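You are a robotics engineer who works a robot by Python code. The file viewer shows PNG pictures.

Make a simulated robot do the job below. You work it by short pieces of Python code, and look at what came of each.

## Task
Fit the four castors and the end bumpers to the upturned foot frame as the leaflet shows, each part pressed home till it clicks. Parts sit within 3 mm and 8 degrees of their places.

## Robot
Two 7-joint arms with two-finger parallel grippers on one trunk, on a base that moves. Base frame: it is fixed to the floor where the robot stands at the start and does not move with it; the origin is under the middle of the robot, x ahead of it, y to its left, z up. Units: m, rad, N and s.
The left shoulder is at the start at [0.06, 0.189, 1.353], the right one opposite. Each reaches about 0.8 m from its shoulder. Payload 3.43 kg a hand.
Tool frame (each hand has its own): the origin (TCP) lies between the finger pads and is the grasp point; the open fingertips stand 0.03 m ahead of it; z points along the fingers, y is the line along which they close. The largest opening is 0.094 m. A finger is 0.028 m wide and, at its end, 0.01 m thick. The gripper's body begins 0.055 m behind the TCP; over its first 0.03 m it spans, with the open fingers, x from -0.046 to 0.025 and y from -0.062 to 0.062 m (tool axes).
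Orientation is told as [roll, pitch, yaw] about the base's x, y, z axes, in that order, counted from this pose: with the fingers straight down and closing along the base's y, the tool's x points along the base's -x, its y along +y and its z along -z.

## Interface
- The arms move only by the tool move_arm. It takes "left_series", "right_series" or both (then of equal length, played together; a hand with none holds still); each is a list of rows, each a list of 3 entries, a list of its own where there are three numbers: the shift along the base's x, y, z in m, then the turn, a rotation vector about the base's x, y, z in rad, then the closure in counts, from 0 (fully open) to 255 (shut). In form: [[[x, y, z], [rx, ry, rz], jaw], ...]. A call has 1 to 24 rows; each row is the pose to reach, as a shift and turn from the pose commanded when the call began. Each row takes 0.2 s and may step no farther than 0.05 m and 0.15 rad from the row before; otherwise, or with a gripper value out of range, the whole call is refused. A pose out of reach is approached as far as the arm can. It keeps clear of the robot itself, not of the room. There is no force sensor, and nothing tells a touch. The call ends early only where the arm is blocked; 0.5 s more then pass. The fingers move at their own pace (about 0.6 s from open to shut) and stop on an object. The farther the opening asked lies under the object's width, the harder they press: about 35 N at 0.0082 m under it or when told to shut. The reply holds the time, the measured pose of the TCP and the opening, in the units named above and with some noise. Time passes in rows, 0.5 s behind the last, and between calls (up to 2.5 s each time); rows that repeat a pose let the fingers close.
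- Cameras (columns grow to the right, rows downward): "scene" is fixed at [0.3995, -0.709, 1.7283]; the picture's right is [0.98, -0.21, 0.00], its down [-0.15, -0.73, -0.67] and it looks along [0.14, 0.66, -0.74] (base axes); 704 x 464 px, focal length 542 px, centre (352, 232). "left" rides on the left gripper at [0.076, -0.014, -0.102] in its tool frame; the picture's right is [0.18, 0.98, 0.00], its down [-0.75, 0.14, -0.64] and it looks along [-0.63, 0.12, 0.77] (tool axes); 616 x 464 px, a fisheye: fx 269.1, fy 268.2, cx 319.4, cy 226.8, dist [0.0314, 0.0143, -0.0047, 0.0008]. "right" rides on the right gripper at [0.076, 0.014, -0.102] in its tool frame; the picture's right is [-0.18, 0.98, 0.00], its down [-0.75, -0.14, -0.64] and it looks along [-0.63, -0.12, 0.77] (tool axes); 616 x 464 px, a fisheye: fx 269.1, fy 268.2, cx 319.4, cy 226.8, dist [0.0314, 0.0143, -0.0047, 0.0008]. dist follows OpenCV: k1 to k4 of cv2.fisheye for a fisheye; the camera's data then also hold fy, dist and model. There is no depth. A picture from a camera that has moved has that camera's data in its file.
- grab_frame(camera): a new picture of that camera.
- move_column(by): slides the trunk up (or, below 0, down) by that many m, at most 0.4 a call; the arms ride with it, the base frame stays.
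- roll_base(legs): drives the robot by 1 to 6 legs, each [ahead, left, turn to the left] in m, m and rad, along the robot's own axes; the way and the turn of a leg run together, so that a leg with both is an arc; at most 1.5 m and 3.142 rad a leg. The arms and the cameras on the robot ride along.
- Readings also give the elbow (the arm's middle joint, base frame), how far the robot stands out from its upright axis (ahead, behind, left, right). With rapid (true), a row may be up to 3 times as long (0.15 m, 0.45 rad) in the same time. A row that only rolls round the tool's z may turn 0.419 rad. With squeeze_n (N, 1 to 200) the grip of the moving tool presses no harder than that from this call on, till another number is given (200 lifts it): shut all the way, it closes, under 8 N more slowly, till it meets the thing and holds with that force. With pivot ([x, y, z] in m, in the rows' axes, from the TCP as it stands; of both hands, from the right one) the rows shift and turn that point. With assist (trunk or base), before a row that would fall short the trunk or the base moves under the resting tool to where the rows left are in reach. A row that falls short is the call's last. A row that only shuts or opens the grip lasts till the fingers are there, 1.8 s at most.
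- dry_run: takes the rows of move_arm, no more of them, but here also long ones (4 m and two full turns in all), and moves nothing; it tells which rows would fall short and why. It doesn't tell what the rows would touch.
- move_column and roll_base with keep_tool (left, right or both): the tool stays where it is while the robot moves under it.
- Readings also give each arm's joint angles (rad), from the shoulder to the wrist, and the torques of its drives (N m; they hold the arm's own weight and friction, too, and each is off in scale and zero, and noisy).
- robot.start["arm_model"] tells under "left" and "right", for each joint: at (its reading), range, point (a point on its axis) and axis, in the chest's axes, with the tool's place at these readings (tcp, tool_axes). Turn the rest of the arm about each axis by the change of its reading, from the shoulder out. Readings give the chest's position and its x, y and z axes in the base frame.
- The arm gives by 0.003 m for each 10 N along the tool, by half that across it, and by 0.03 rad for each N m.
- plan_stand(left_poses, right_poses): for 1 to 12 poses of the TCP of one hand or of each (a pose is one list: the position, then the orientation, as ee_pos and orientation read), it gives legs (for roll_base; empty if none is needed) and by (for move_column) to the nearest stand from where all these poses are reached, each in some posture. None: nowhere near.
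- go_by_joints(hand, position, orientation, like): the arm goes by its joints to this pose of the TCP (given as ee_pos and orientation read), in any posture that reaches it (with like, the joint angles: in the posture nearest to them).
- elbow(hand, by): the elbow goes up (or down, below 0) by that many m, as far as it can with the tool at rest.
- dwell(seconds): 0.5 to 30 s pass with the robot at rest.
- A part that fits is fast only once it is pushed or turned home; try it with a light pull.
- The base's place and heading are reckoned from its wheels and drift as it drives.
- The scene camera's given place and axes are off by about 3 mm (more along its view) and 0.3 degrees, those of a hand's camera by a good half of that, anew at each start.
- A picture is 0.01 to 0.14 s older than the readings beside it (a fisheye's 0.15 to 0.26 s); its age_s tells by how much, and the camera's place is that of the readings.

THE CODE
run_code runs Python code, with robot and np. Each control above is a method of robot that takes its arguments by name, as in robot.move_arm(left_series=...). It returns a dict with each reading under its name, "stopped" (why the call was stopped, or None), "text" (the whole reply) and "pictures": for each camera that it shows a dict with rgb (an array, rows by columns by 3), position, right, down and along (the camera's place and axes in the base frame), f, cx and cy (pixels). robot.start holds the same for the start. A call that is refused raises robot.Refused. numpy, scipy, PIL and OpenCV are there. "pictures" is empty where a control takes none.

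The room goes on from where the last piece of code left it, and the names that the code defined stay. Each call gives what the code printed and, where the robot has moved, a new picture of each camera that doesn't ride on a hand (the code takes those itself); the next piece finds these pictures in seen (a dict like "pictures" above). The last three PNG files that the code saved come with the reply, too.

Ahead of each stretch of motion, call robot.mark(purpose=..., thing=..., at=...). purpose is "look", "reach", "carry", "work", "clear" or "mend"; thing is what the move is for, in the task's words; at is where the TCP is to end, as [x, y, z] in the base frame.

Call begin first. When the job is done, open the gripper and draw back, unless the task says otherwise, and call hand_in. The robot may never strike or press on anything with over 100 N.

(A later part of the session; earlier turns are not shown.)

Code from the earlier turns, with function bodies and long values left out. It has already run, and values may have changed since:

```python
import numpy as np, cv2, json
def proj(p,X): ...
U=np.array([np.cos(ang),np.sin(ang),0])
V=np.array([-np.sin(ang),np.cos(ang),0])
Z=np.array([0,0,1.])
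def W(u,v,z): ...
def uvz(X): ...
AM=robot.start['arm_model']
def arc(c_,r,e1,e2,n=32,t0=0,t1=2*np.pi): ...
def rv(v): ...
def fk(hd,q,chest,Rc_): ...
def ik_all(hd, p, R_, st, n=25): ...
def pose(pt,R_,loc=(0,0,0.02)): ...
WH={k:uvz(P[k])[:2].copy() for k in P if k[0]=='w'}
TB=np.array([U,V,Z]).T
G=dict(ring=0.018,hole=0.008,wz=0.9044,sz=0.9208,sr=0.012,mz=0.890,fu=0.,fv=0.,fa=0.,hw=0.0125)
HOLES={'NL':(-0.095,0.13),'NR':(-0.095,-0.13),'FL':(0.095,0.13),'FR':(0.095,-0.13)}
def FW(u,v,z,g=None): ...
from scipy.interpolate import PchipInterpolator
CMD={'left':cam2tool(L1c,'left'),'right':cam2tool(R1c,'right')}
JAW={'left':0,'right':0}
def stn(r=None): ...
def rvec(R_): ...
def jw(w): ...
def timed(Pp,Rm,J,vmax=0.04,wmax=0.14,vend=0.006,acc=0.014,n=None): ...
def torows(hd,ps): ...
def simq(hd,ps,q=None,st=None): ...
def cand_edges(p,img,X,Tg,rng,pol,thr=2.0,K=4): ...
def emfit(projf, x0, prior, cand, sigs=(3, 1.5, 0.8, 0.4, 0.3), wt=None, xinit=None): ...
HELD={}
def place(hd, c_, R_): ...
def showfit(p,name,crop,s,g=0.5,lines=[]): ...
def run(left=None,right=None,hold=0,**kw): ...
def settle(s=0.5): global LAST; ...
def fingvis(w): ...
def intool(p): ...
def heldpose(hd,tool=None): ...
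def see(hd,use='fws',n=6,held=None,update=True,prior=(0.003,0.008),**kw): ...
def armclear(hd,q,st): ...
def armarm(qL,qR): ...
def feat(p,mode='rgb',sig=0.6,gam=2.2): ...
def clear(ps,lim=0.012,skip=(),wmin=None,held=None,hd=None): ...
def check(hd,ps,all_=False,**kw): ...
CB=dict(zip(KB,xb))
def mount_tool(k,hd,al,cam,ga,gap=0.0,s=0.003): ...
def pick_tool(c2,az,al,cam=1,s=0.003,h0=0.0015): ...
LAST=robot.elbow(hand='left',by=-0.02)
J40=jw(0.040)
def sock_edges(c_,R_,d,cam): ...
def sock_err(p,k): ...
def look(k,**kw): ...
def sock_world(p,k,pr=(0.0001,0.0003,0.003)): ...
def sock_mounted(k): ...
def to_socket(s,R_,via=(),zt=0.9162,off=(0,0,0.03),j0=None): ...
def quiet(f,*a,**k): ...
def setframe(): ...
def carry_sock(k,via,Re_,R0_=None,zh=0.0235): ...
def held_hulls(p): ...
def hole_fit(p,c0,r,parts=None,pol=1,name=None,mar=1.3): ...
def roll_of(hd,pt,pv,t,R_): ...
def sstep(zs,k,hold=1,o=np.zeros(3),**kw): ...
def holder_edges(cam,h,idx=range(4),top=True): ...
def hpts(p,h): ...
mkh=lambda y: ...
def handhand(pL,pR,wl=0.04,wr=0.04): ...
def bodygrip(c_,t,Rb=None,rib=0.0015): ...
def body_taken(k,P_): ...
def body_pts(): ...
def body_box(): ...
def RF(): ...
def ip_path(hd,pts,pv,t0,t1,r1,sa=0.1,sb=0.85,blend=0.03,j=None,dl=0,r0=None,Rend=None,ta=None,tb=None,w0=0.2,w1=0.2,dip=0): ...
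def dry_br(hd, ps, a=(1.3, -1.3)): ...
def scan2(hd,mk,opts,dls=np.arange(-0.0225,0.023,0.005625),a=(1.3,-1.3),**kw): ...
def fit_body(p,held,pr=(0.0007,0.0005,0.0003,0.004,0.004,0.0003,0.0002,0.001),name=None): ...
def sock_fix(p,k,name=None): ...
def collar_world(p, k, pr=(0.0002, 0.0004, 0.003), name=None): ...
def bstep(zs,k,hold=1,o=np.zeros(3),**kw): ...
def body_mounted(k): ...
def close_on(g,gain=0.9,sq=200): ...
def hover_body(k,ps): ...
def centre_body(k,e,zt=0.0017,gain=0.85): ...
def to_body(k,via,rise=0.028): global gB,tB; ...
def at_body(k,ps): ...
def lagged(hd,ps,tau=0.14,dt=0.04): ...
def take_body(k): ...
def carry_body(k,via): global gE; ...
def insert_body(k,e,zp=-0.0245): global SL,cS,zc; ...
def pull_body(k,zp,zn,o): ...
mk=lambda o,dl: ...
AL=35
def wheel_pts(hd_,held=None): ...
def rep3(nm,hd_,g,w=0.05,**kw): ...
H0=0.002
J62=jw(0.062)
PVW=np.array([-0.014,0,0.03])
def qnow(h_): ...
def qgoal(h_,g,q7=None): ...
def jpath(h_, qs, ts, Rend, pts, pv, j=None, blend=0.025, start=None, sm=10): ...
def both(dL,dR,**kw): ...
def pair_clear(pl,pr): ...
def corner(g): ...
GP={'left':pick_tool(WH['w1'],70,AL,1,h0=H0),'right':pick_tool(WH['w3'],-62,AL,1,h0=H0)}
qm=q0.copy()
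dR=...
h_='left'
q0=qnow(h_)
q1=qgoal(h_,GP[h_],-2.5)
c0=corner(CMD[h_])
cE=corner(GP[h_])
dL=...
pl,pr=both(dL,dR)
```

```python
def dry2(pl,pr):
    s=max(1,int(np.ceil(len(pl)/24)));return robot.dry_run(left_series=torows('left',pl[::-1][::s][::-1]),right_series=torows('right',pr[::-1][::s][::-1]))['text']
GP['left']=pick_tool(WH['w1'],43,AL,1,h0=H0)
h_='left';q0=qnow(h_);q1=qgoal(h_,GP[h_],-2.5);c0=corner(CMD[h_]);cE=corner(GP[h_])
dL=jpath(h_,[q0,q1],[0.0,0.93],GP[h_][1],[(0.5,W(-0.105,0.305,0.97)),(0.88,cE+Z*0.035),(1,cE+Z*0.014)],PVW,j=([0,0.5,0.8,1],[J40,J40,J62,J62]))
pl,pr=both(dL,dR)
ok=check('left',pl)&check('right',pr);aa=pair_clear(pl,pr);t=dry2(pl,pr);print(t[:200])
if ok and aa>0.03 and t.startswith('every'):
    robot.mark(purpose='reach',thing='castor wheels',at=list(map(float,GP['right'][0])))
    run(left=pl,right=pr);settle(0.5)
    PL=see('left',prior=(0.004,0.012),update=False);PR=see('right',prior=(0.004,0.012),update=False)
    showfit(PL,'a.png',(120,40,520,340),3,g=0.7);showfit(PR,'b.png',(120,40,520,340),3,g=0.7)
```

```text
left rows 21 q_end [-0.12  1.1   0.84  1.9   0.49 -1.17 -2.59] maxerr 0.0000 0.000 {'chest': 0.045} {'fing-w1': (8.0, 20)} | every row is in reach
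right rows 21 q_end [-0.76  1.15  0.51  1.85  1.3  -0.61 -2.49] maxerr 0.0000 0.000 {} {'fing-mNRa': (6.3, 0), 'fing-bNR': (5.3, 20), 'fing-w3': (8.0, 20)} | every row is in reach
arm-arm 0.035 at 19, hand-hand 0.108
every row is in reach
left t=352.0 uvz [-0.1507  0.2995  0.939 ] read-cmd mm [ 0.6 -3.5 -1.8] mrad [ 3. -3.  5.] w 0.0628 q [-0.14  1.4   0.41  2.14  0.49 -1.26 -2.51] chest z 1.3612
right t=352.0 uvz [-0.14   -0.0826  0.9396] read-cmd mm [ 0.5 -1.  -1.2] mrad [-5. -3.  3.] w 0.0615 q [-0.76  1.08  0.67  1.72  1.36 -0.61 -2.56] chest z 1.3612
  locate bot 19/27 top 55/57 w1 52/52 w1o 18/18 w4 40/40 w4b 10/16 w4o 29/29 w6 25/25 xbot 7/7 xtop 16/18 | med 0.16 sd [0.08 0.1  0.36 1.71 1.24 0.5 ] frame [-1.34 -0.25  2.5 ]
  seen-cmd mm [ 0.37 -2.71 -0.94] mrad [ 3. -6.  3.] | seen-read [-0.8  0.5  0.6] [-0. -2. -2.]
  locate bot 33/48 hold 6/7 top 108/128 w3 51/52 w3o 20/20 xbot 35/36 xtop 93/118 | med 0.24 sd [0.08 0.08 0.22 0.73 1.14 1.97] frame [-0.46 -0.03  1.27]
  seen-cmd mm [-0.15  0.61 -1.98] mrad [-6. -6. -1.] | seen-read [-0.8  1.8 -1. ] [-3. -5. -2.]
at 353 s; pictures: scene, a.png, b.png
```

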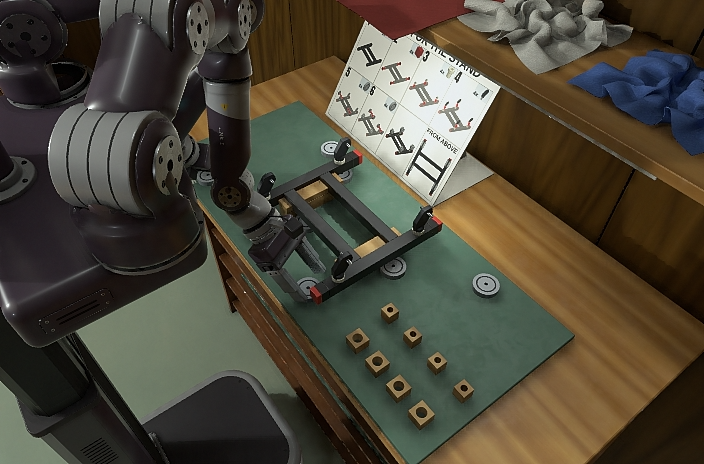

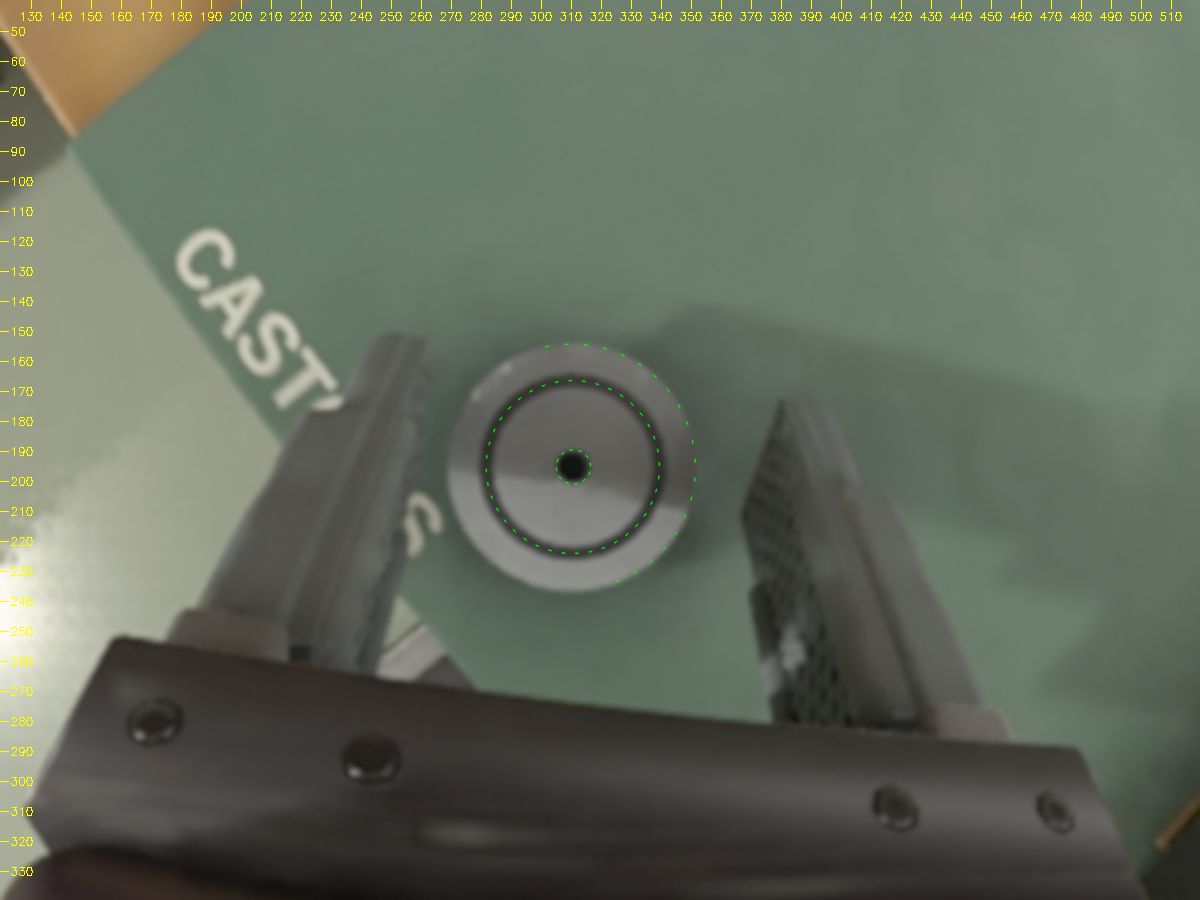

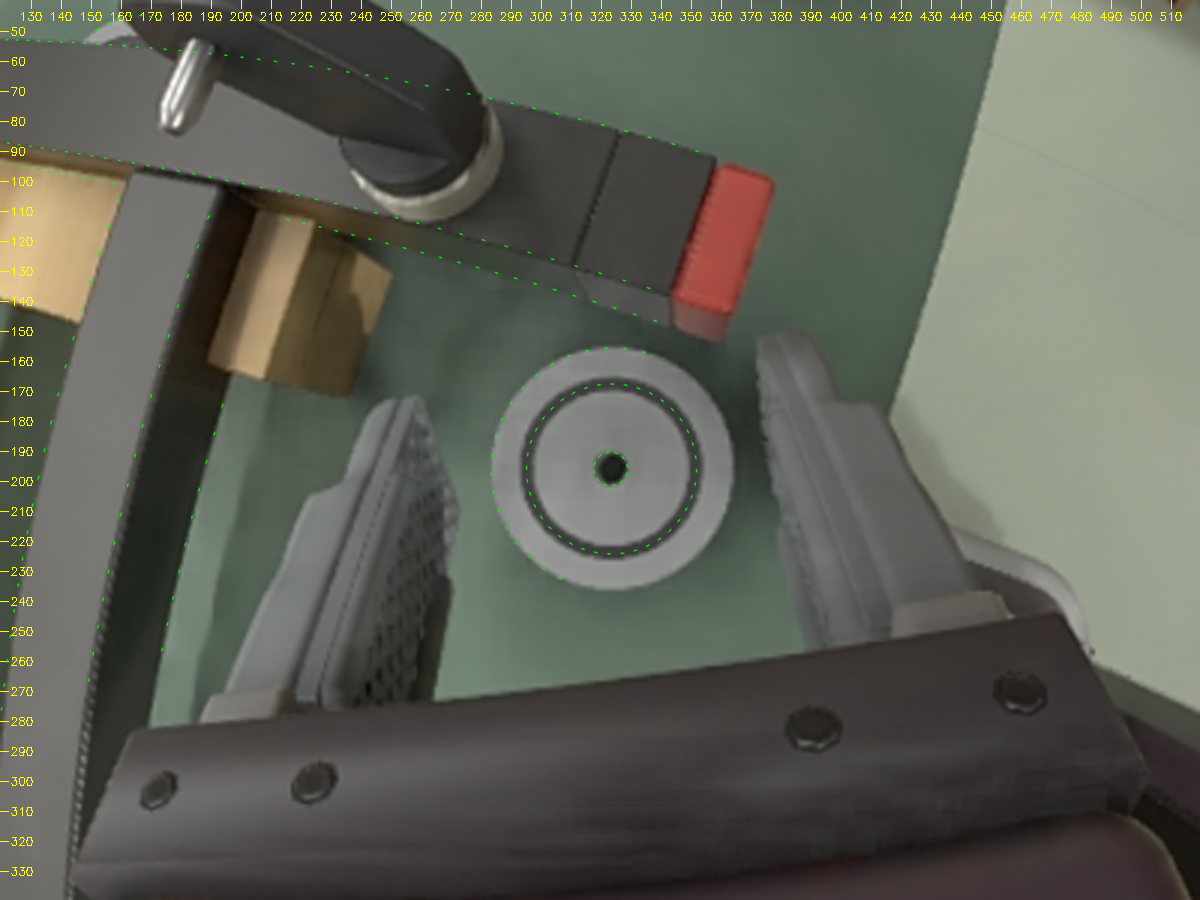

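```python
CMD['left'],CMD['right']=PL['tool'],PR['tool']
def down_rows(h_,g):
    c=CMD[h_];e=rvec(g[1]@c[1].T);a,b=corner(c),corner(g);lat=(b-a)-Z*(b-a)[2];out=[]
    for sl,sz in((0.8,0.3),(1,0.68),(1,0.92),(1,1)): out.append((*pose(a+lat*sl+Z*(b-a)[2]*sz,rv(e*sl)@c[1],PVW),JAW[h_]))
    return out+[(*g,255)]
rl,rr=down_rows('left',GP['left']),down_rows('right',GP['right'])
print(clear(rl,hd='left',wmin=0.062,lim=0.006),clear(rr,hd='right',wmin=0.062,lim=0.006))
run(left=rl,right=rr,squeeze_n=200)
def hbox(h_): 
    X=wheel_pts(h_);return [(list(X.min(0)),list(X.max(0)))]
PL2=see('left',prior=(0.002,0.006),update=False);PR2=see('right',prior=(0.002,0.006),update=False)
for h_,p in(('left',PL2),('right',PR2)): print(h_,'corner',np.round(uvz(corner(p['tool']))*1e3,2),'goal',np.round(uvz(corner(GP[h_]))*1e3,2))
showfit(PL2,'a.png',(230,120,410,270),5,g=0.7);showfit(PR2,'b.png',(230,120,410,270),5,g=0.7)
```

```text
{'fing-mat': (2.0, 3)} {'fing-bNR': (5.9, 0), 'fing-mat': (2.0, 3)}
left t=354.5 uvz [-0.1505  0.3036  0.9273] read-cmd mm [0.9 0.6 0.5] mrad [-7.  6.  5.] w 0.0483 q [-0.11  1.43  0.41  2.1   0.47 -1.25 -2.53] chest z 1.3612
right t=354.5 uvz [-0.1416 -0.0838  0.9304] read-cmd mm [-1.  -2.2  3.6] mrad [4. 6. 5.] w 0.047 q [-0.75  1.11  0.68  1.69  1.34 -0.6  -2.54] chest z 1.3612
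  locate bot 9/9 top 45/45 w1 43/48 w1o 15/15 w4 13/13 w4b 8/15 w4o 13/13 w6 20/20 xtop 6/10 | med 0.18 sd [0.08 0.08 0.35 1.87 1.3  0.75] frame [-1.11  0.32 -0.63]
  seen-cmd mm [ 0.6   0.15 -1.36] mrad [-7.  2.  3.] | seen-read [-0.2 -0.3 -1.8] [-0. -4. -2.]
  locate bot 18/33 hold 5/6 top 89/116 w3 45/52 w3o 12/14 xbot 34/36 xtop 93/116 | med 0.27 sd [0.08 0.08 0.19 0.78 1.   1.95] frame [-0.57 -0.38 -1.23]
  seen-cmd mm [-0.52  0.19  2.08] mrad [2. 7. 3.] | seen-read [ 0.6  2.3 -1.5] [-1.  2. -2.]
left corner [-146.58  306.93  892.89] goal [-147.18  306.88  894.2 ]
right corner [-138.47  -86.48  896.33] goal [-137.83  -86.69  894.2 ]
at 355 s; pictures: scene, a.png, b.png
```

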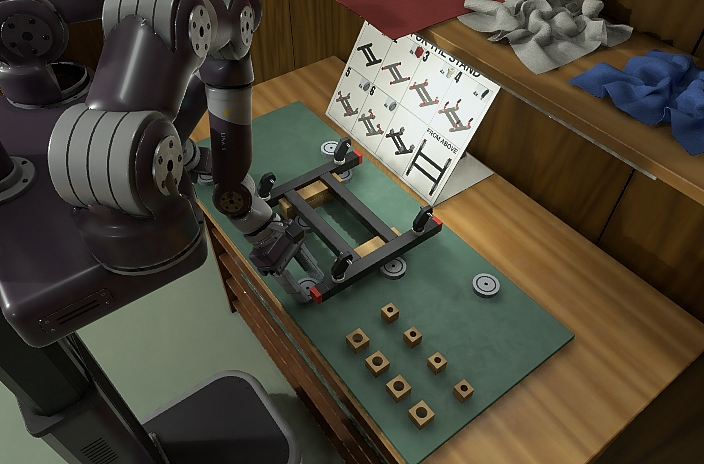

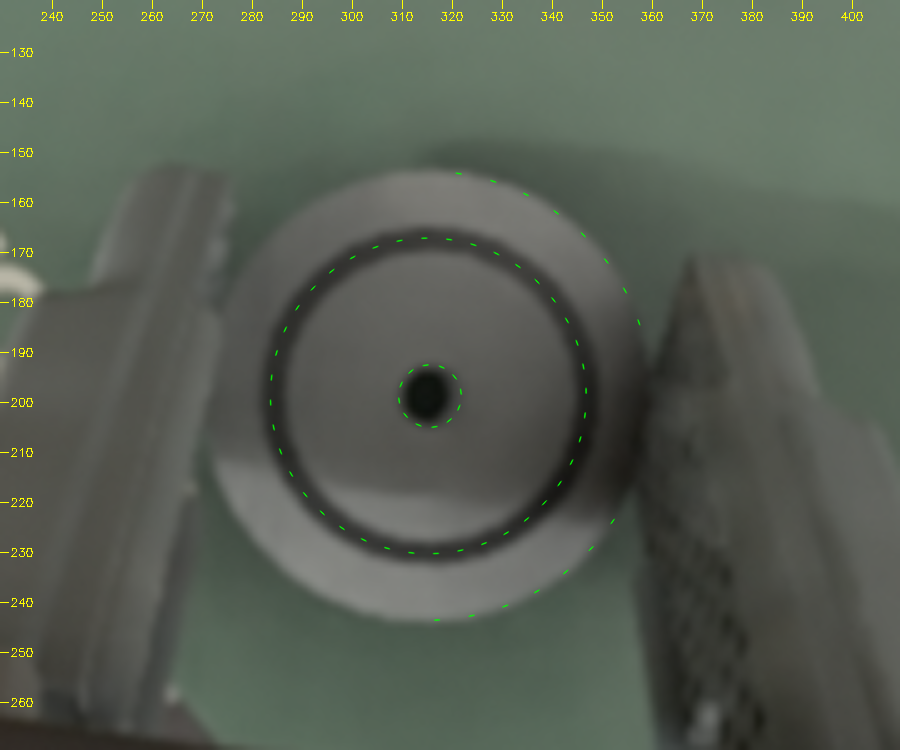

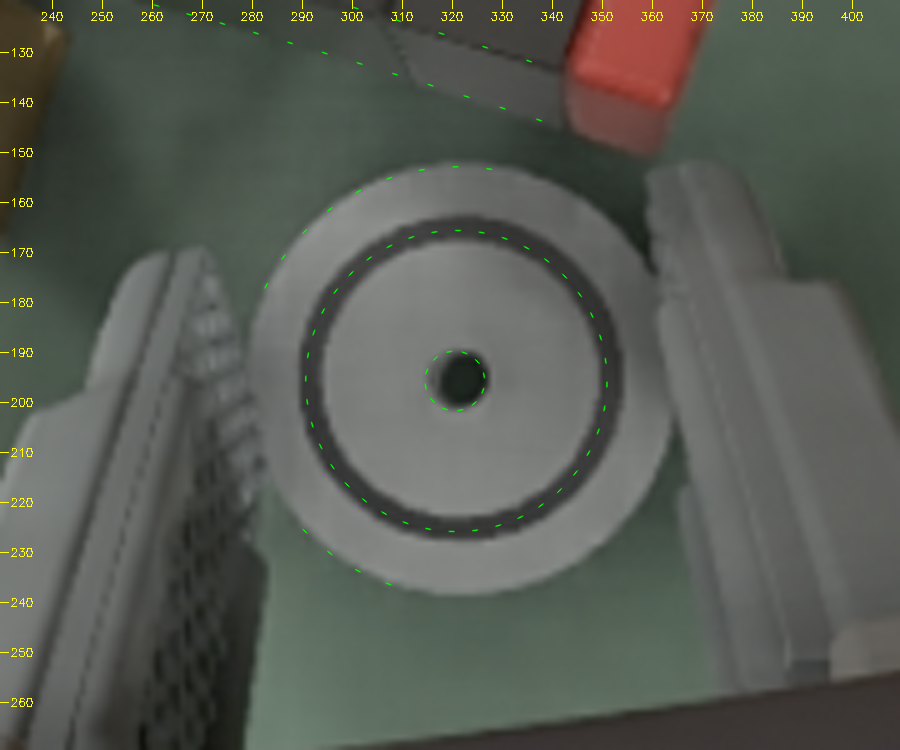

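```python
def fit_wheel(p,held,pr=(0.001,0.001,0.0015,0.01,0.01),name=None,verbose=True):
    q=intool(p);img=feat(p);c0,R0_=held
    def pts(y):
        R_=R0_@rv([y[3],y[4],0]);c_=c0+R0_@(y[:3]+[0,0,0.012]);L_=[arc(c_,G['ring'],R_[:,0],R_[:,1],64),arc(c_,G['wr'],R_[:,0],R_[:,1],64)]
        return np.concatenate([l[0] for l in L_]),np.concatenate([l[1] for l in L_])
    y=np.zeros(5);pol=np.r_[np.full(64,2),np.zeros(64)]
    for rng,sg in((4,(2,1.2,0.7)),(1.5,(0.6,0.4,0.3))):
        X,T_=pts(y);v=fingvis(p['w']-0.004)(q,X)&((pol==2)|(np.abs(X[:,1])<0.019));cand=cand_edges(q,img,X[v],T_[v],rng,pol[v]);y,w,r_,sd,sc=emfit(lambda y:proj(q,pts(y)[0][v]),np.zeros(5),pr,cand,sg,xinit=y)
    R_=R0_@rv([y[3],y[4],0]);c_=c0+R0_@(y[:3]+[0,0,0.012])-R_[:,2]*0.012
    if verbose: print('  wheel fit',np.round(y*1e3,2),'sd',np.round(sd*1e3,2),(w>0.5).sum(),len(w),'| corner over inner face %.1f, behind centre %.1f, y %.1f'%((PVW-c_)@R_[:,2]*1e3,(c_-PVW)@np.cross([0,1,0],-R_[:,2])*1e3,c_[1]*1e3))
    return (c_,R_),y
def wheel_taken(h_,k,p):
    t,R_=p['tool'];c_=R_.T@(W(*WH[k],0.8924)-t);z=R_.T@Z;y=np.array([0,1.0,0]);y-=z*(y@z);y/=np.linalg.norm(y)
    HELD[h_],_=fit_wheel(p,(c_,np.array([np.cross(y,z),y,z]).T));del WH[k];CMD[h_]=(t,CMD[h_][1])
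wheel_taken('left','w1',PL2);wheel_taken('right','w3',PR2);setframe()
def pinseat(k,h_):
    sg=1 if h_=='left' else -1;return FW(HOLES[k][0]+CB['ua'],HOLES[k][1]+sg*0.0052,0.953+CB['za']),sg*RF()[:,1]
def wheel_goal(k,h_,ga,gap):
    c_,n=pinseat(k,h_);g=np.radians(ga);d=-Z*np.cos(g)+RF()[:,0]*np.sin(g);Rh=HELD[h_][1]
    s=np.sign(Rh[0,0]);x=s*d;return place(h_,c_+n*gap,np.array([x,np.cross(n,x),n]).T)
GA={'left':15,'right':15};GM={h_:wheel_goal('NL',h_,GA[h_],0.02) for h_ in GA}
for h_ in GA: print(np.round(rvec(GM[h_][1]@mount_tool('NL',h_,AL,1,15)[1].T),3))
h_='left';c0=heldpose(h_)[0];cE,n=pinseat('NL',h_)
dL=jpath(h_,[qnow(h_),qgoal(h_,GM[h_],-0.5)],[0.06,0.9],GM[h_][1],[(0.06,c0+Z*0.02),(0.45,W(-0.11,0.265,0.975)),(0.88,cE+n*0.042+Z*0.002),(1,cE+n*0.02)],HELD[h_][0])
h_='right';c0=heldpose(h_)[0];cE,n=pinseat('NL',h_)
dR=jpath(h_,[qnow(h_),qgoal(h_,GM[h_],-0.5)],[0.08,0.9],GM[h_][1],[(0.08,c0+Z*0.02+V*0.004),(0.45,W(-0.12,-0.02,0.99)),(0.88,cE+n*0.042+Z*0.004),(1,cE+n*0.02)],HELD[h_][0])
pl,pr=both(dL,dR,vend=0.002,acc=0.008)
ok=check('left',pl,all_=True,held=wheel_pts('left'),wmin=0.048)&check('right',pr,all_=True,held=wheel_pts('right'),wmin=0.048);aa=pair_clear(pl,pr);print(dry2(pl,pr)[:200])
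```

```text
wheel fit [ 0.02  0.21 -0.2   1.13  0.54] sd [0.05 0.06 0.21 9.73 9.31] 78 98 | corner over inner face 0.7, behind centre 2.5, y -0.1
  wheel fit [-0.07  0.08  0.01  7.47  3.86] sd [0.04 0.05 0.22 9.6  9.34] 99 100 | corner over inner face 3.9, behind centre 3.6, y -0.3
[-0.007 -0.003  0.003]
[0.009 0.004 0.003]
    [-0.11  1.39  0.44  2.11  0.48 -1.26 -2.54] 0.0 0.0
    [-0.04  1.32  0.49  2.14  0.4  -1.29 -2.52] 0.0 0.0
    [ 0.09  1.25  0.54  2.16  0.25 -1.34 -2.51] 0.0 0.0
    [ 0.26  1.19  0.58  2.18  0.06 -1.34 -2.51] 0.0 0.0
    [ 0.41  1.13  0.61  2.18 -0.12 -1.3  -2.5 ] 0.0 0.0
    [ 0.54  1.09  0.62  2.18 -0.3  -1.23 -2.45] 0.0 0.0
    [ 0.63  1.05  0.61  2.16 -0.46 -1.14 -2.35] 0.0 0.0
    [ 0.7   1.04  0.59  2.14 -0.63 -1.05 -2.22] 0.0 0.0
    [ 0.75  1.05  0.56  2.11 -0.81 -0.98 -2.04] 0.0 0.0
    [ 0.78  1.07  0.52  2.07 -0.99 -0.93 -1.83] 0.0 0.0
    [ 0.78  1.11  0.47  2.02 -1.18 -0.9  -1.6 ] 0.0 0.0
    [ 0.76  1.16  0.42  1.98 -1.34 -0.9  -1.36] 0.0 0.0
    [ 0.7   1.2   0.37  1.93 -1.49 -0.92 -1.12] 0.0 0.0
    [ 0.63  1.23  0.33  1.88 -1.6  -0.94 -0.89] 0.0 0.0
    [ 0.56  1.24  0.31  1.84 -1.68 -0.95 -0.71] 0.0 0.0
    [ 0.5   1.24  0.3   1.81 -1.73 -0.94 -0.59] 0.0 0.0
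    [ 0.45  1.24  0.32  1.8  -1.7  -0.95 -0.57] 0.0 0.0
    [ 0.43  1.23  0.35  1.79 -1.68 -0.95 -0.58] 0.0 0.0
left rows 18 q_end [ 0.43  1.23  0.35  1.79 -1.68 -0.95 -0.58] maxerr 0.0000 0.000 {'chest': 0.035} {'fing-mat': (9.2, 0), 'held-mat': (8.3, 0)} | left hand would fall short: row 5, 6, 7, 8, 9, 10, 11, 12 (row 5: the arm would meet the robot's body; short by 0.009 m and 0.157 rad; another posture of the arm reaches the last pose; with assist the
    [-0.76  1.1   0.65  1.72  1.36 -0.6  -2.55] 0.0 0.0
    [-0.77  1.02  0.68  1.78  1.3  -0.61 -2.47] 0.0 0.0
    [-0.78  0.9   0.78  1.82  1.12 -0.64 -2.27] 0.0 0.0
    [-0.78  0.76  0.89  1.87  0.91 -0.7  -2.04] 0.0 0.0
    [-0.76  0.64  0.98  1.91  0.72 -0.76 -1.86] 0.0 0.0
    [-0.71  0.56  1.04  1.95  0.54 -0.84 -1.71] 0.0 0.0
    [-0.63  0.52  1.08  1.96  0.35 -0.92 -1.58] 0.0 0.0
    [-0.53  0.53  1.11  1.94  0.15 -0.99 -1.49] 0.0 0.0
    [-0.43  0.56  1.11  1.91 -0.05 -1.05 -1.41] 0.0 0.0
    [-0.33  0.6   1.09  1.88 -0.24 -1.07 -1.33] 0.0 0.0
    [-0.25  0.66  1.05  1.84 -0.43 -1.08 -1.23] 0.0 0.0
    [-0.18  0.73  1.    1.79 -0.61 -1.07 -1.11] 0.0 0.0
    [-0.14  0.8   0.94  1.74 -0.79 -1.06 -0.96] 0.0 0.0
    [-0.11  0.88  0.87  1.69 -0.95 -1.05 -0.81] 0.0 0.0
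    [-0.09  0.94  0.81  1.65 -1.07 -1.06 -0.68] 0.0 0.0
    [-0.09  0.99  0.77  1.61 -1.15 -1.06 -0.58] 0.0 0.0
    [-0.13  1.01  0.76  1.59 -1.14 -1.07 -0.55] 0.0 0.0
    [-0.15  1.01  0.76  1.59 -1.12 -1.08 -0.55] 0.0 0.0
right rows 18 q_end [-0.15  1.01  0.76  1.59 -1.12 -1.08 -0.55] maxerr 0.0000 0.000 {'chest': 0.044} {'fing-t-1': (9.7, 0), 'fing-bNR': (1.2, 0), 'fing-mat': (11.7, 0), 'held-t-1': (8.7, 1), 'held-bNR': (8.9, 1), 'held-mat': (7.6, 0), 'cam-mNRp': (4.0, 13), 'cam-mNRa': (0.7, 14)} | right hand would fall short: row 5, 6, 7, 8 (row 5: the arm would meet the robot's body; short by 0.011 m and 0.087 rad; another posture of the arm reaches the last pose; with assist the robot looks f
arm-arm 0.044 at 0, hand-hand 0.055
left hand would fall short: row 5, 6, 7, 8, 9, 10, 11, 12 (row 5: the arm would meet the robot's body; short by 0.009 m and 0.157 rad; another posture of the arm reaches the last pose; with assist the
at 355 s; pictures: scene
```

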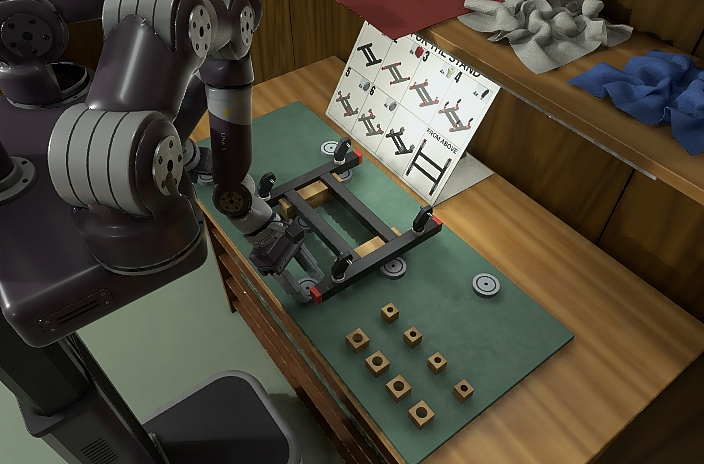

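```python
def qmid(q0,q1,j6,f=0.5): q=q0+(q1-q0)*f;q[5]=j6;return q
def dens(hd_,ps,start=None):
    K=[start or (*CMD[hd_],JAW[hd_])]+list(ps);out=[]
    for a,b in zip(K[:-1],K[1:]): out+=[((a[0]+b[0])/2,rv(0.5*rvec(b[1]@a[1].T))@a[1],(a[2]+b[2])/2),b]
    return out
h_='left';c0=heldpose(h_)[0];cE,n=pinseat('NL',h_);q0,q1=qnow(h_),qgoal(h_,GM[h_],-0.5)
dL=jpath(h_,[q0,qmid(q0,q1,-0.62,0.45),q1],[0.05,0.47,0.9],GM[h_][1],[(0.05,c0+Z*0.016+U*0.004),(0.4,W(-0.085,0.28,0.965)),(0.88,cE+n*0.042+Z*0.002),(1,cE+n*0.02)],HELD[h_][0],sm=25)
h_='right';c0=heldpose(h_)[0];cE,n=pinseat('NL',h_);q0,q1=qnow(h_),qgoal(h_,GM[h_],-0.5);z0=CMD[h_][1][:,2]
dR=jpath(h_,[q0,qmid(q0,q1,-0.5),q1],[0.08,0.5,0.9],GM[h_][1],[(0.08,c0+Z*0.018+V*0.016-U*0.003),(0.42,W(-0.105,0.0,0.99)),(0.66,W(-0.085,0.055,1.005)),(0.88,cE+n*0.037+Z*0.004),(1,cE+n*0.02)],HELD[h_][0],sm=25)
pl,pr=both(dL,dR,vend=0.002,acc=0.008)
ok=check('left',pl,all_=True,held=wheel_pts('left'),wmin=0.048)&check('right',pr,all_=True,held=wheel_pts('right'),wmin=0.048);aa=pair_clear(pl,pr);print(dry2(pl,pr)[:200])
for h_,ps in(('left',pl),('right',pr)): print(clear(lagged(h_,ps),hd=h_,held=wheel_pts(h_),wmin=0.048,skip=('mat',)))
```

```text
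[-0.11  1.39  0.44  2.1   0.47 -1.26 -2.54] 0.0 0.0
    [-0.04  1.31  0.47  2.13  0.4  -1.24 -2.54] 0.0 0.0
    [ 0.07  1.23  0.49  2.16  0.28 -1.18 -2.53] 0.0 0.0
    [ 0.18  1.14  0.48  2.18  0.14 -1.07 -2.49] 0.0 0.0
    [ 0.27  1.06  0.47  2.18  0.   -0.92 -2.42] 0.0 0.0
    [ 0.33  0.99  0.44  2.16 -0.15 -0.74 -2.29] 0.0 0.0
    [ 0.37  0.96  0.39  2.12 -0.36 -0.56 -2.07] 0.0 0.0
    [ 0.4   0.98  0.3   2.1  -0.7  -0.41 -1.69] 0.0 0.0
    [ 0.43  1.04  0.18  2.1  -1.09 -0.41 -1.28] 0.0 0.0
    [ 0.47  1.07  0.18  2.09 -1.25 -0.51 -1.12] 0.0 0.0
    [ 0.51  1.09  0.22  2.06 -1.34 -0.63 -1.05] 0.0 0.0
    [ 0.53  1.13  0.24  2.02 -1.44 -0.73 -0.95] 0.0 0.0
    [ 0.53  1.18  0.25  1.96 -1.55 -0.82 -0.83] 0.0 0.0
    [ 0.51  1.23  0.25  1.91 -1.63 -0.88 -0.71] 0.0 0.0
    [ 0.48  1.25  0.26  1.86 -1.69 -0.93 -0.62] 0.0 0.0
    [ 0.45  1.26  0.28  1.83 -1.69 -0.95 -0.58] 0.0 0.0
    [ 0.43  1.25  0.31  1.82 -1.67 -0.95 -0.59] 0.0 0.0
left rows 17 q_end [ 0.43  1.25  0.31  1.82 -1.67 -0.95 -0.59] maxerr 0.0000 0.000 {'cloth': 0.066, 'chest': 0.049} {'fing-mat': (8.6, 0), 'held-mat': (7.7, 0)} | every row is in reach
    [-0.78  1.11  0.64  1.72  1.38 -0.59 -2.56] 0.0 0.0
    [-0.8   1.05  0.65  1.76  1.35 -0.58 -2.51] 0.0 0.0
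    [-0.77  0.92  0.7   1.82  1.2  -0.55 -2.38] 0.0 0.0
    [-0.72  0.75  0.78  1.86  1.01 -0.5  -2.23] 0.0 0.0
    [-0.66  0.61  0.83  1.88  0.82 -0.43 -2.09] 0.0 0.0
    [-0.6   0.48  0.91  1.84  0.59 -0.34 -1.91] 0.0 0.0
    [-0.55  0.37  1.05  1.75  0.24 -0.3  -1.59] 0.0 0.0
    [-0.5   0.35  1.09  1.73 -0.1  -0.38 -1.26] 0.0 0.0
    [-0.45  0.39  1.08  1.75 -0.31 -0.53 -1.09] 0.0 0.0
    [-0.38  0.46  1.06  1.75 -0.48 -0.67 -0.98] 0.0 0.0
    [-0.3   0.55  1.04  1.72 -0.64 -0.79 -0.89] 0.0 0.0
    [-0.22  0.66  1.01  1.67 -0.81 -0.89 -0.8 ] 0.0 0.0
    [-0.17  0.77  0.97  1.62 -0.95 -0.96 -0.71] 0.0 0.0
    [-0.14  0.85  0.92  1.57 -1.06 -1.01 -0.62] 0.0 0.0
    [-0.12  0.91  0.89  1.54 -1.13 -1.04 -0.56] 0.0 0.0
    [-0.13  0.95  0.87  1.52 -1.16 -1.06 -0.52] 0.0 0.0
    [-0.15  0.96  0.86  1.52 -1.14 -1.07 -0.52] 0.0 0.0
right rows 17 q_end [-0.15  0.96  0.86  1.52 -1.14 -1.07 -0.52] maxerr 0.0000 0.000 {} {'fing-bNR': (5.6, 0), 'fing-mat': (9.6, 0), 'held-mat': (5.4, 0), 'cam-mNRa': (6.3, 14)} | every row is in reach
arm-arm 0.041 at 0, hand-hand 0.055
every row is in reach
{}
{'fing-bNR': (4.6, 0), 'cam-mNRp': (11.9, 35), 'cam-mNRa': (6.5, 37)}
at 355 s; pictures: scene
```

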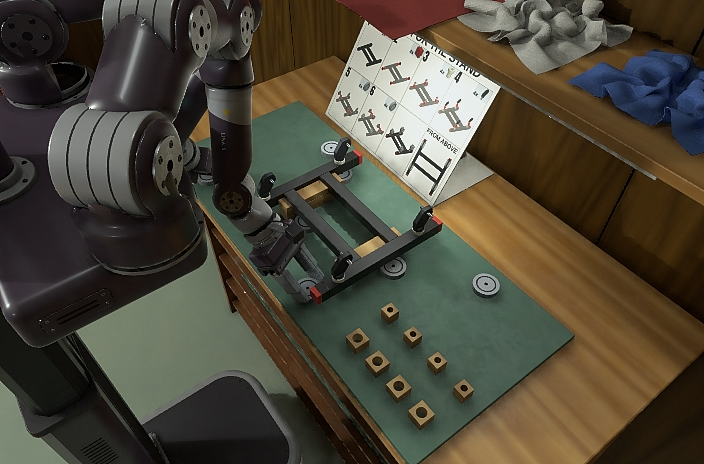

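```python
import inspect
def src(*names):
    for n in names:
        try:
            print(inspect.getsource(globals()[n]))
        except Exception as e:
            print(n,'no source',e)
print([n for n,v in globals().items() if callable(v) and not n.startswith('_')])
print(len(pl),len(pr))
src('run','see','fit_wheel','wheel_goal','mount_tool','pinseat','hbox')
```

```text
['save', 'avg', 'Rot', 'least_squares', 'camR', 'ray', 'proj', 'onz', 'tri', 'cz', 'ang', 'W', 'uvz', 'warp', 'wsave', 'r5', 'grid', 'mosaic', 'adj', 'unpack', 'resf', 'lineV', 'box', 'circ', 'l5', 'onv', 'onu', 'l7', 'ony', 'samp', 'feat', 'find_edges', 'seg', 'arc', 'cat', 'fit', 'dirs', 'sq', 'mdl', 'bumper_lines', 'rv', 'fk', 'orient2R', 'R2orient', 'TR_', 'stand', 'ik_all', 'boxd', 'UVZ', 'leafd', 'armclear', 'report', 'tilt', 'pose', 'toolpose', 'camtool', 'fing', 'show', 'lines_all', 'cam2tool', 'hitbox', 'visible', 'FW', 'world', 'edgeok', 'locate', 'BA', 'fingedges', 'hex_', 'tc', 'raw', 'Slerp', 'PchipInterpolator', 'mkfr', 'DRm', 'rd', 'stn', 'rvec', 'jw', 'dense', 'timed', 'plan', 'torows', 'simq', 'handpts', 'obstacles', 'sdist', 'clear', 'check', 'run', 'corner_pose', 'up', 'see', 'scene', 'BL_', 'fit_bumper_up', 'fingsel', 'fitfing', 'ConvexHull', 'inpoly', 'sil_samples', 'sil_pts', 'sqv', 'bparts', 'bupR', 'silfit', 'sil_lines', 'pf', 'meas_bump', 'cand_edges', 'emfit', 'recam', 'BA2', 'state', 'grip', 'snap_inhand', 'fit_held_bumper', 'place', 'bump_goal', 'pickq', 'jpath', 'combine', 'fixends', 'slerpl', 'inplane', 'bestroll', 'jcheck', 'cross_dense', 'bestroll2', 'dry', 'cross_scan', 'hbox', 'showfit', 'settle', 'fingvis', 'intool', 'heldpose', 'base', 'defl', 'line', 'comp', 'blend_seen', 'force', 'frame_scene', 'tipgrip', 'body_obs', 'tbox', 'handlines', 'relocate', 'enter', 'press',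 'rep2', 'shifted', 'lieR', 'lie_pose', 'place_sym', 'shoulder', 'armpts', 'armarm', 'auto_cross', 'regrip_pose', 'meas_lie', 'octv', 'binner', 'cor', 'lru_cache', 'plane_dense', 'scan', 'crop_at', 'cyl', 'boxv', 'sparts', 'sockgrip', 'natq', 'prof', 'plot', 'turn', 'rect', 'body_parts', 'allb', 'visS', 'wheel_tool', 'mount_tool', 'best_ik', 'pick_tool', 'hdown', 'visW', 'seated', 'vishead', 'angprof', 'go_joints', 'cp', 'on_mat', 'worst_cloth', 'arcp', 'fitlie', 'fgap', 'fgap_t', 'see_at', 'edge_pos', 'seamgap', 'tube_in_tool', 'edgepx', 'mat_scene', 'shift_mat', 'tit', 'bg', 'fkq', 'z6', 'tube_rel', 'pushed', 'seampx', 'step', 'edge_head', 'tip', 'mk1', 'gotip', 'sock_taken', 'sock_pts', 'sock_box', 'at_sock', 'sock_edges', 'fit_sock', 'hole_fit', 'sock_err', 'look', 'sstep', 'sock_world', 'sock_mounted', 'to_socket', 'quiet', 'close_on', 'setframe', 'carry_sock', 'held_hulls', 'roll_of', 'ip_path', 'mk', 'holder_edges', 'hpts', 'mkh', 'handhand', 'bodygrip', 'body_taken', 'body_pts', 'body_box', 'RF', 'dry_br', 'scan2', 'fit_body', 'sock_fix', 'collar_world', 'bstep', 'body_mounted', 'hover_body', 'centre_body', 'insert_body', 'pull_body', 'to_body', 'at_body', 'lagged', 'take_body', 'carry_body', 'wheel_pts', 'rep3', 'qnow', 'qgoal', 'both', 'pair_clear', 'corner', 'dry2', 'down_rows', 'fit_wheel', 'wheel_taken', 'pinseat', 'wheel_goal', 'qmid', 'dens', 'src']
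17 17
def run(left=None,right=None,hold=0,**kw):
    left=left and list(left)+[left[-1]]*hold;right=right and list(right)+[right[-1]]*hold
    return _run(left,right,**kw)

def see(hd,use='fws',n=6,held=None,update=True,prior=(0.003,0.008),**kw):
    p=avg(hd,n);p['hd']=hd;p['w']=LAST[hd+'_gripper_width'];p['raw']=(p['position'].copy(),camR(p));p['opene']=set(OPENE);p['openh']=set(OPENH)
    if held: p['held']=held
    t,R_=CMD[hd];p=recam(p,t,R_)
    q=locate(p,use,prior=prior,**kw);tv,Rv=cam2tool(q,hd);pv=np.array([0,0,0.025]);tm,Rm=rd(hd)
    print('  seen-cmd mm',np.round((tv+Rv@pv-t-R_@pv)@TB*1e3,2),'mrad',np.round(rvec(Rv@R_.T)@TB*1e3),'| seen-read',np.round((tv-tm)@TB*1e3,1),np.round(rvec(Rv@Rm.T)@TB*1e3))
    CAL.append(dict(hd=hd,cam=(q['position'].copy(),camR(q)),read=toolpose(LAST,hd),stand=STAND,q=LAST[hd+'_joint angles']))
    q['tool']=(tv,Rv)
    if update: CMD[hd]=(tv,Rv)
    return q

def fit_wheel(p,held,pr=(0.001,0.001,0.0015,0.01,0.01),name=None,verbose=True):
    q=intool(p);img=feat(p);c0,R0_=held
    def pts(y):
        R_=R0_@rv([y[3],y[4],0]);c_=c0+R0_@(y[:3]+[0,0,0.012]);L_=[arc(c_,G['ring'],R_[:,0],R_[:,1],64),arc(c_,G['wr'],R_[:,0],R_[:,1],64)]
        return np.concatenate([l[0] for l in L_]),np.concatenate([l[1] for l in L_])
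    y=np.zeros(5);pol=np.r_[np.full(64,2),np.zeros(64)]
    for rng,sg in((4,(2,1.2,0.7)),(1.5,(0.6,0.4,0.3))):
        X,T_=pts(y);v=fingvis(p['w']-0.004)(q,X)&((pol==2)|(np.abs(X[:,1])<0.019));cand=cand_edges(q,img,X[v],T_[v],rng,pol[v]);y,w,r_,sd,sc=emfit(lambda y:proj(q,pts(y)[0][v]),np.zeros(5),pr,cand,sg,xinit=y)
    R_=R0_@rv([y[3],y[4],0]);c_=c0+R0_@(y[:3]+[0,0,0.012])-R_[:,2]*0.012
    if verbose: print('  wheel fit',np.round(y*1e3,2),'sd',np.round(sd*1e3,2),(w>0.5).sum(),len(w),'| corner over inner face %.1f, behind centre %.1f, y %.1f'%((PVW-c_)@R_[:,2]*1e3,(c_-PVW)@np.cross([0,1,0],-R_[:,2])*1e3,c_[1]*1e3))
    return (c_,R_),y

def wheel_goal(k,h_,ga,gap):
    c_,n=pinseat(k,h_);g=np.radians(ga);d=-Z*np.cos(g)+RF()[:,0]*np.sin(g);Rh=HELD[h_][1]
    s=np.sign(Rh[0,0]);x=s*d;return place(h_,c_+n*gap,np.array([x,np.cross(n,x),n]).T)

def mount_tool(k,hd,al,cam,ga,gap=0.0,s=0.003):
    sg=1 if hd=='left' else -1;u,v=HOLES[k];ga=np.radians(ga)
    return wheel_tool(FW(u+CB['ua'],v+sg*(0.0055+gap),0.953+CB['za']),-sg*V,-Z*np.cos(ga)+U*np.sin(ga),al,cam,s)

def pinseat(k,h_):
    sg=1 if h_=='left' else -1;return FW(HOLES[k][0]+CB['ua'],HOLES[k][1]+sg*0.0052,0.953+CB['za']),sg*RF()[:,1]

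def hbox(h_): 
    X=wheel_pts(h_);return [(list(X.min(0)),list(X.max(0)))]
at 355 s; pictures: none, as the robot has not moved
```

```python
for h,ps in(('left',pl),('right',pr)):
    print(h)
    for i,p in enumerate(ps):
        c_,R_=heldpose(h,p[:2]);print(i,np.round(uvz(c_),4),np.round(R_[:,2]@TB,2),round(p[2]),clear([p],hd=h,held=wheel_pts(h),wmin=0.048,lim=0.015))
    print('lag',clear(lagged(h,ps),hd=h,held=wheel_pts(h),wmin=0.048,lim=0.015))
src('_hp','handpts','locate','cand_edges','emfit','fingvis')
```

```text
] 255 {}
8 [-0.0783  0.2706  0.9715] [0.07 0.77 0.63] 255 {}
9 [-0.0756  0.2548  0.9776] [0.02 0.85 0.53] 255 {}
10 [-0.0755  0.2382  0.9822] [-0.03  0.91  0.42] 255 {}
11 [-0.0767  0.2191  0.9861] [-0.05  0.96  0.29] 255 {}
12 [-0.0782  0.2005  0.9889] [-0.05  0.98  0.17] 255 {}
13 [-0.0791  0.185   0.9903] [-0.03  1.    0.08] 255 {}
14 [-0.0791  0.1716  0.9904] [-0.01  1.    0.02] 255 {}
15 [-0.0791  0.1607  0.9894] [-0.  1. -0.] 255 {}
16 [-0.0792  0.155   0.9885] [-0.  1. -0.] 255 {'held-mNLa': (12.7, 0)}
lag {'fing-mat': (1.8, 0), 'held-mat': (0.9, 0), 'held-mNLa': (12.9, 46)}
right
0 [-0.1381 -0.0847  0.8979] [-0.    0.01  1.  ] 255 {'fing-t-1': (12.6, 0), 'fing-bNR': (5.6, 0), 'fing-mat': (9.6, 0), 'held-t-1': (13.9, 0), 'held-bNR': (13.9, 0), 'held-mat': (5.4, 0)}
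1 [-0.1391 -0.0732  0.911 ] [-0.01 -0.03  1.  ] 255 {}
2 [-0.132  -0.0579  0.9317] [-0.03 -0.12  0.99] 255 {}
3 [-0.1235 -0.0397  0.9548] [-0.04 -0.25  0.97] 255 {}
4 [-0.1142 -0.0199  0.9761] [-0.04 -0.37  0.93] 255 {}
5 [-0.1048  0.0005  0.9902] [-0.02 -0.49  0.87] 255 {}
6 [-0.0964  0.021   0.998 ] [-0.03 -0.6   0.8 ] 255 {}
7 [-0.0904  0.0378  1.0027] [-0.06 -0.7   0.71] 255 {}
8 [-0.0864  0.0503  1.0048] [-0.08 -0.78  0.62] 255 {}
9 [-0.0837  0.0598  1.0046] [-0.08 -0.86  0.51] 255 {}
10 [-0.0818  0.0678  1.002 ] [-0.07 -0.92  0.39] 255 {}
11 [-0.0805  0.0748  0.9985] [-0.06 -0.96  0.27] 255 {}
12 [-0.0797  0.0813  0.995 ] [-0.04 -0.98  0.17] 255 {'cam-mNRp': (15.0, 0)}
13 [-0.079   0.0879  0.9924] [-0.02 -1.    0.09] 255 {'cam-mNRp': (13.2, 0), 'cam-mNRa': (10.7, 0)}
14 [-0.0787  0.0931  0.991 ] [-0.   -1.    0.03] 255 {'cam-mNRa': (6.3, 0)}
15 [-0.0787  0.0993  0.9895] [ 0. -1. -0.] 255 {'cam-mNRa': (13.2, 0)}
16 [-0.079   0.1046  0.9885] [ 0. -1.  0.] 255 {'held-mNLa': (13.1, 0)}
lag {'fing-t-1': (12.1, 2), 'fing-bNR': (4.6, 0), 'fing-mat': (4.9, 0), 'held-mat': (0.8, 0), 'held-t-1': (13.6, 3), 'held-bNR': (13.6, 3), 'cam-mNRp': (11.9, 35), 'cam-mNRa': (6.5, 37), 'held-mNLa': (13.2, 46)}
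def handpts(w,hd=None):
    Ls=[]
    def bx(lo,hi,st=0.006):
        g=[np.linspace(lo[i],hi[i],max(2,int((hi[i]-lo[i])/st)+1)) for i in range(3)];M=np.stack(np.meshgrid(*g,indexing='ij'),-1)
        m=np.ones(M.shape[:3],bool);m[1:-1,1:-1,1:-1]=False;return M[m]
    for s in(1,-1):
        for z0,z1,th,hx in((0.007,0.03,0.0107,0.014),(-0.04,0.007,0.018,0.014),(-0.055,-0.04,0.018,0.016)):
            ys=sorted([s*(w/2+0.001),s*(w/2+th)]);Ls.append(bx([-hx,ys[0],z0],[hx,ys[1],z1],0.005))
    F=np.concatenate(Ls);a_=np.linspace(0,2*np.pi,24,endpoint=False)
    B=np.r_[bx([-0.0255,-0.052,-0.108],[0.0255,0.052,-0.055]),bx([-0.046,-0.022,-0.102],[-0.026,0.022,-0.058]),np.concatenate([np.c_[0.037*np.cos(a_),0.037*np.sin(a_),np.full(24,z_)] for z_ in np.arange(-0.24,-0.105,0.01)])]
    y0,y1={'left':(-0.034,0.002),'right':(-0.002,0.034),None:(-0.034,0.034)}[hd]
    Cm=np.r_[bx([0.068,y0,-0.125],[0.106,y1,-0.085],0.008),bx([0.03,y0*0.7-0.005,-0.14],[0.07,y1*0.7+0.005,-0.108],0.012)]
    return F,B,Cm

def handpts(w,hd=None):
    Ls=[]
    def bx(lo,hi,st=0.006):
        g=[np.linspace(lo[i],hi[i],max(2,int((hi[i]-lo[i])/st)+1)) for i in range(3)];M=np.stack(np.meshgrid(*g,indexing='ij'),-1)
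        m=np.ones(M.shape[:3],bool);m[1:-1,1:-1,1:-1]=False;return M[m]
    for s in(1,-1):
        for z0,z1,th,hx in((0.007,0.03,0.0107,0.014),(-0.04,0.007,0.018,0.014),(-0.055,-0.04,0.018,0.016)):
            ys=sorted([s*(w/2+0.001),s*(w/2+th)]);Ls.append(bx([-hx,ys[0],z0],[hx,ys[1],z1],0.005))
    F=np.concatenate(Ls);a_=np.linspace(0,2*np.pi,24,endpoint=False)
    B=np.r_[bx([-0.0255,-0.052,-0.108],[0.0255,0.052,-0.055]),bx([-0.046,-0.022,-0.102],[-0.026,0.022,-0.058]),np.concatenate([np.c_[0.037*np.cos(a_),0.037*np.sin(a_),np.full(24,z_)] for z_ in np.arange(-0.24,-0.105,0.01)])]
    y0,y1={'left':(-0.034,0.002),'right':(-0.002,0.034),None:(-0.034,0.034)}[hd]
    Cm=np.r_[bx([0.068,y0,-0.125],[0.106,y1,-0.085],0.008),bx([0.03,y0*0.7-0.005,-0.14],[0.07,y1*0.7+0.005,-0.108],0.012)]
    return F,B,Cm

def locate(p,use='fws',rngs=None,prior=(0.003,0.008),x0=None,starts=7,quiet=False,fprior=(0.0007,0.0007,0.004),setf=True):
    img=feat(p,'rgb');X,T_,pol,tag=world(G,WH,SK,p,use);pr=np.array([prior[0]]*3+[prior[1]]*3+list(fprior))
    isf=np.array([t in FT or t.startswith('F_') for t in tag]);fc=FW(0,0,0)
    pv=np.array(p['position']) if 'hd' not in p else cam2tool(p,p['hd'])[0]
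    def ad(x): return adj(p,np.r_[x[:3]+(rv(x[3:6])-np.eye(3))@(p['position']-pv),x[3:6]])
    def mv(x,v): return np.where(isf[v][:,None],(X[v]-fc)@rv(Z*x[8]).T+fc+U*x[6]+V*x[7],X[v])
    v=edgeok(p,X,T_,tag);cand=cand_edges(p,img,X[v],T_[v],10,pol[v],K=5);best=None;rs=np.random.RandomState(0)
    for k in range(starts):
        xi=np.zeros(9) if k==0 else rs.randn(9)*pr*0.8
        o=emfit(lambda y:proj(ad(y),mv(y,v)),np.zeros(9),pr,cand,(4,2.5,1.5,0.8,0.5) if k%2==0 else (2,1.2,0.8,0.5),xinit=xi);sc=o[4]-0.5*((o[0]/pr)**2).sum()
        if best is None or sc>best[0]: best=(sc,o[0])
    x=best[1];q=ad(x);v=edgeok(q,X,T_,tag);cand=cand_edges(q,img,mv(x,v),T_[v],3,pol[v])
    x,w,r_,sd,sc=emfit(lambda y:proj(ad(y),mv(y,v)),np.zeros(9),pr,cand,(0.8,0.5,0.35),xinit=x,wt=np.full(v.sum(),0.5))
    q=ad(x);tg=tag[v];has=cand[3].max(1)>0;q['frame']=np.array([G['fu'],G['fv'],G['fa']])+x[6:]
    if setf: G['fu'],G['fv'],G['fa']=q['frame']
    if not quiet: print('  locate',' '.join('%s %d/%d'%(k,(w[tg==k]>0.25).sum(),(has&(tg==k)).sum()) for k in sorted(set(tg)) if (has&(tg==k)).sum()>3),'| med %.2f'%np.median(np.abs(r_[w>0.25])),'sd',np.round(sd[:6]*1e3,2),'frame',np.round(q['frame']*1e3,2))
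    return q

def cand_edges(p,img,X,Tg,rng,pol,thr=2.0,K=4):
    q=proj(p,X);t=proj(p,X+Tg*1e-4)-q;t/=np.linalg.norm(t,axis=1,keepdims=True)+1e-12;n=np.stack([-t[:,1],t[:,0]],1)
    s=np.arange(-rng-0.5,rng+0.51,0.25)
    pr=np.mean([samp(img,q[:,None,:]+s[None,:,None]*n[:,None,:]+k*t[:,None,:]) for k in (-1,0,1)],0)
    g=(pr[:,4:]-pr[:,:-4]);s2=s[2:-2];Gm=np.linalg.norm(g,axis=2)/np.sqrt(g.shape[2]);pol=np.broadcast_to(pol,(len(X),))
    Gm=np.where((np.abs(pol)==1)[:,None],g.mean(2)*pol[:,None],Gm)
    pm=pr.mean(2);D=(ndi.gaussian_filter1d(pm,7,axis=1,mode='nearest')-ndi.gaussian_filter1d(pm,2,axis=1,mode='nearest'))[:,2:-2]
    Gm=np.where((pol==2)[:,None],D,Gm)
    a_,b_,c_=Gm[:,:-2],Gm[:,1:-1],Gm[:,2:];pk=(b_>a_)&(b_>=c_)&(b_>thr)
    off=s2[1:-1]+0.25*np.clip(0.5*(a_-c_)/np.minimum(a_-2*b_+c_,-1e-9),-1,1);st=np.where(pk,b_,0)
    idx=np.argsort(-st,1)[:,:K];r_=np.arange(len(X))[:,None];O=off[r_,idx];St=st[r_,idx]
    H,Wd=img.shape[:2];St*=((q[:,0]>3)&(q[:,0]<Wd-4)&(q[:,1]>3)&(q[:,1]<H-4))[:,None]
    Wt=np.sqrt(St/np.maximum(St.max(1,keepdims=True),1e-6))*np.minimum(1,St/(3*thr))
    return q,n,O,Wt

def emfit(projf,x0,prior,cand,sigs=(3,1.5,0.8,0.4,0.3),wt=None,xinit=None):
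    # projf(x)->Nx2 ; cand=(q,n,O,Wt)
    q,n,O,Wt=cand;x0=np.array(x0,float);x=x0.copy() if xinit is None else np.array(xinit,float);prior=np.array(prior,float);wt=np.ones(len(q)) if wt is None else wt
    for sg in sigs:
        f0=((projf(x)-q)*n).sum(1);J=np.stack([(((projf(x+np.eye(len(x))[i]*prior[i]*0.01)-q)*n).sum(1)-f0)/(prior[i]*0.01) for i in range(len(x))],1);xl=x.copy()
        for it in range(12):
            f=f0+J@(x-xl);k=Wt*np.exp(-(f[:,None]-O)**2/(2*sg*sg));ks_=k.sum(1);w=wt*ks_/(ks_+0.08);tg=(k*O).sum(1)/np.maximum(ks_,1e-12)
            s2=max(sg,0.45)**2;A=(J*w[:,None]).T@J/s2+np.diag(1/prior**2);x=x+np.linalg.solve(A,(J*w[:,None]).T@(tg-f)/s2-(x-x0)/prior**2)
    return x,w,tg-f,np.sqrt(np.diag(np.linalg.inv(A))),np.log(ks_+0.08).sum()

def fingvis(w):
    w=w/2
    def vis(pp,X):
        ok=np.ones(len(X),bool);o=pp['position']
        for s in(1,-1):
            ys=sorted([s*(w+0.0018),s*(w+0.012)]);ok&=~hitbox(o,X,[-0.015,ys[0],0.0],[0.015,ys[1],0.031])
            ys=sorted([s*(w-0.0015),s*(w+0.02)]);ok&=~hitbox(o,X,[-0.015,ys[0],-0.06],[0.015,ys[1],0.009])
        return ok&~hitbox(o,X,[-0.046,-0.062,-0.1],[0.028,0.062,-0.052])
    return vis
at 355 s; pictures: none, as the robot has not moved
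```

```python
dv=np.zeros(17);dv[7:]=[0.001,0.0025,0.0045,0.0065,0.008,0.009,0.0085,0.0072,0.0036,0]
pr2=[(p[0]+V*d,p[1],p[2]) for p,d in zip(pr,dv)]
print(clear(lagged('right',pr2),hd='right',held=wheel_pts('right'),wmin=0.048,lim=0.015))
check('right',pr2,held=wheel_pts('right'),wmin=0.048);check('left',pl,held=wheel_pts('left'),wmin=0.048);pair_clear(pl,pr2);print(dry2(pl,pr2))
print([np.round(uvz(heldpose('right',p[:2])[0])[1],4) for p in pr2])
```

```text
{'fing-t-1': (12.1, 2), 'fing-bNR': (4.6, 0), 'fing-mat': (4.9, 0), 'held-mat': (0.8, 0), 'held-t-1': (13.6, 3), 'held-bNR': (13.6, 3), 'cam-mNRa': (12.7, 37), 'held-mNLa': (13.1, 46)}
right rows 17 q_end [-0.15  0.95  0.86  1.51 -1.14 -1.06 -0.52] maxerr 0.0000 0.000 {} {'fing-bNR': (5.6, 0), 'fing-mat': (9.6, 0), 'held-mat': (5.4, 0)} | every row is in reach
left rows 17 q_end [ 0.43  1.25  0.31  1.82 -1.67 -0.95 -0.59] maxerr 0.0000 0.000 {'cloth': 0.066, 'chest': 0.049} {'fing-mat': (8.6, 0), 'held-mat': (7.7, 0)} | every row is in reach
arm-arm 0.041 at 0, hand-hand 0.055
every row is in reach
[np.float64(-0.0847), np.float64(-0.0732), np.float64(-0.0579), np.float64(-0.0397), np.float64(-0.0199), np.float64(0.0005), np.float64(0.021), np.float64(0.0388), np.float64(0.0528), np.float64(0.0643), np.float64(0.0743), np.float64(0.0828), np.float64(0.0903), np.float64(0.0964), np.float64(0.1003), np.float64(0.1029), np.float64(0.1046)]
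at 355 s; pictures: scene
```

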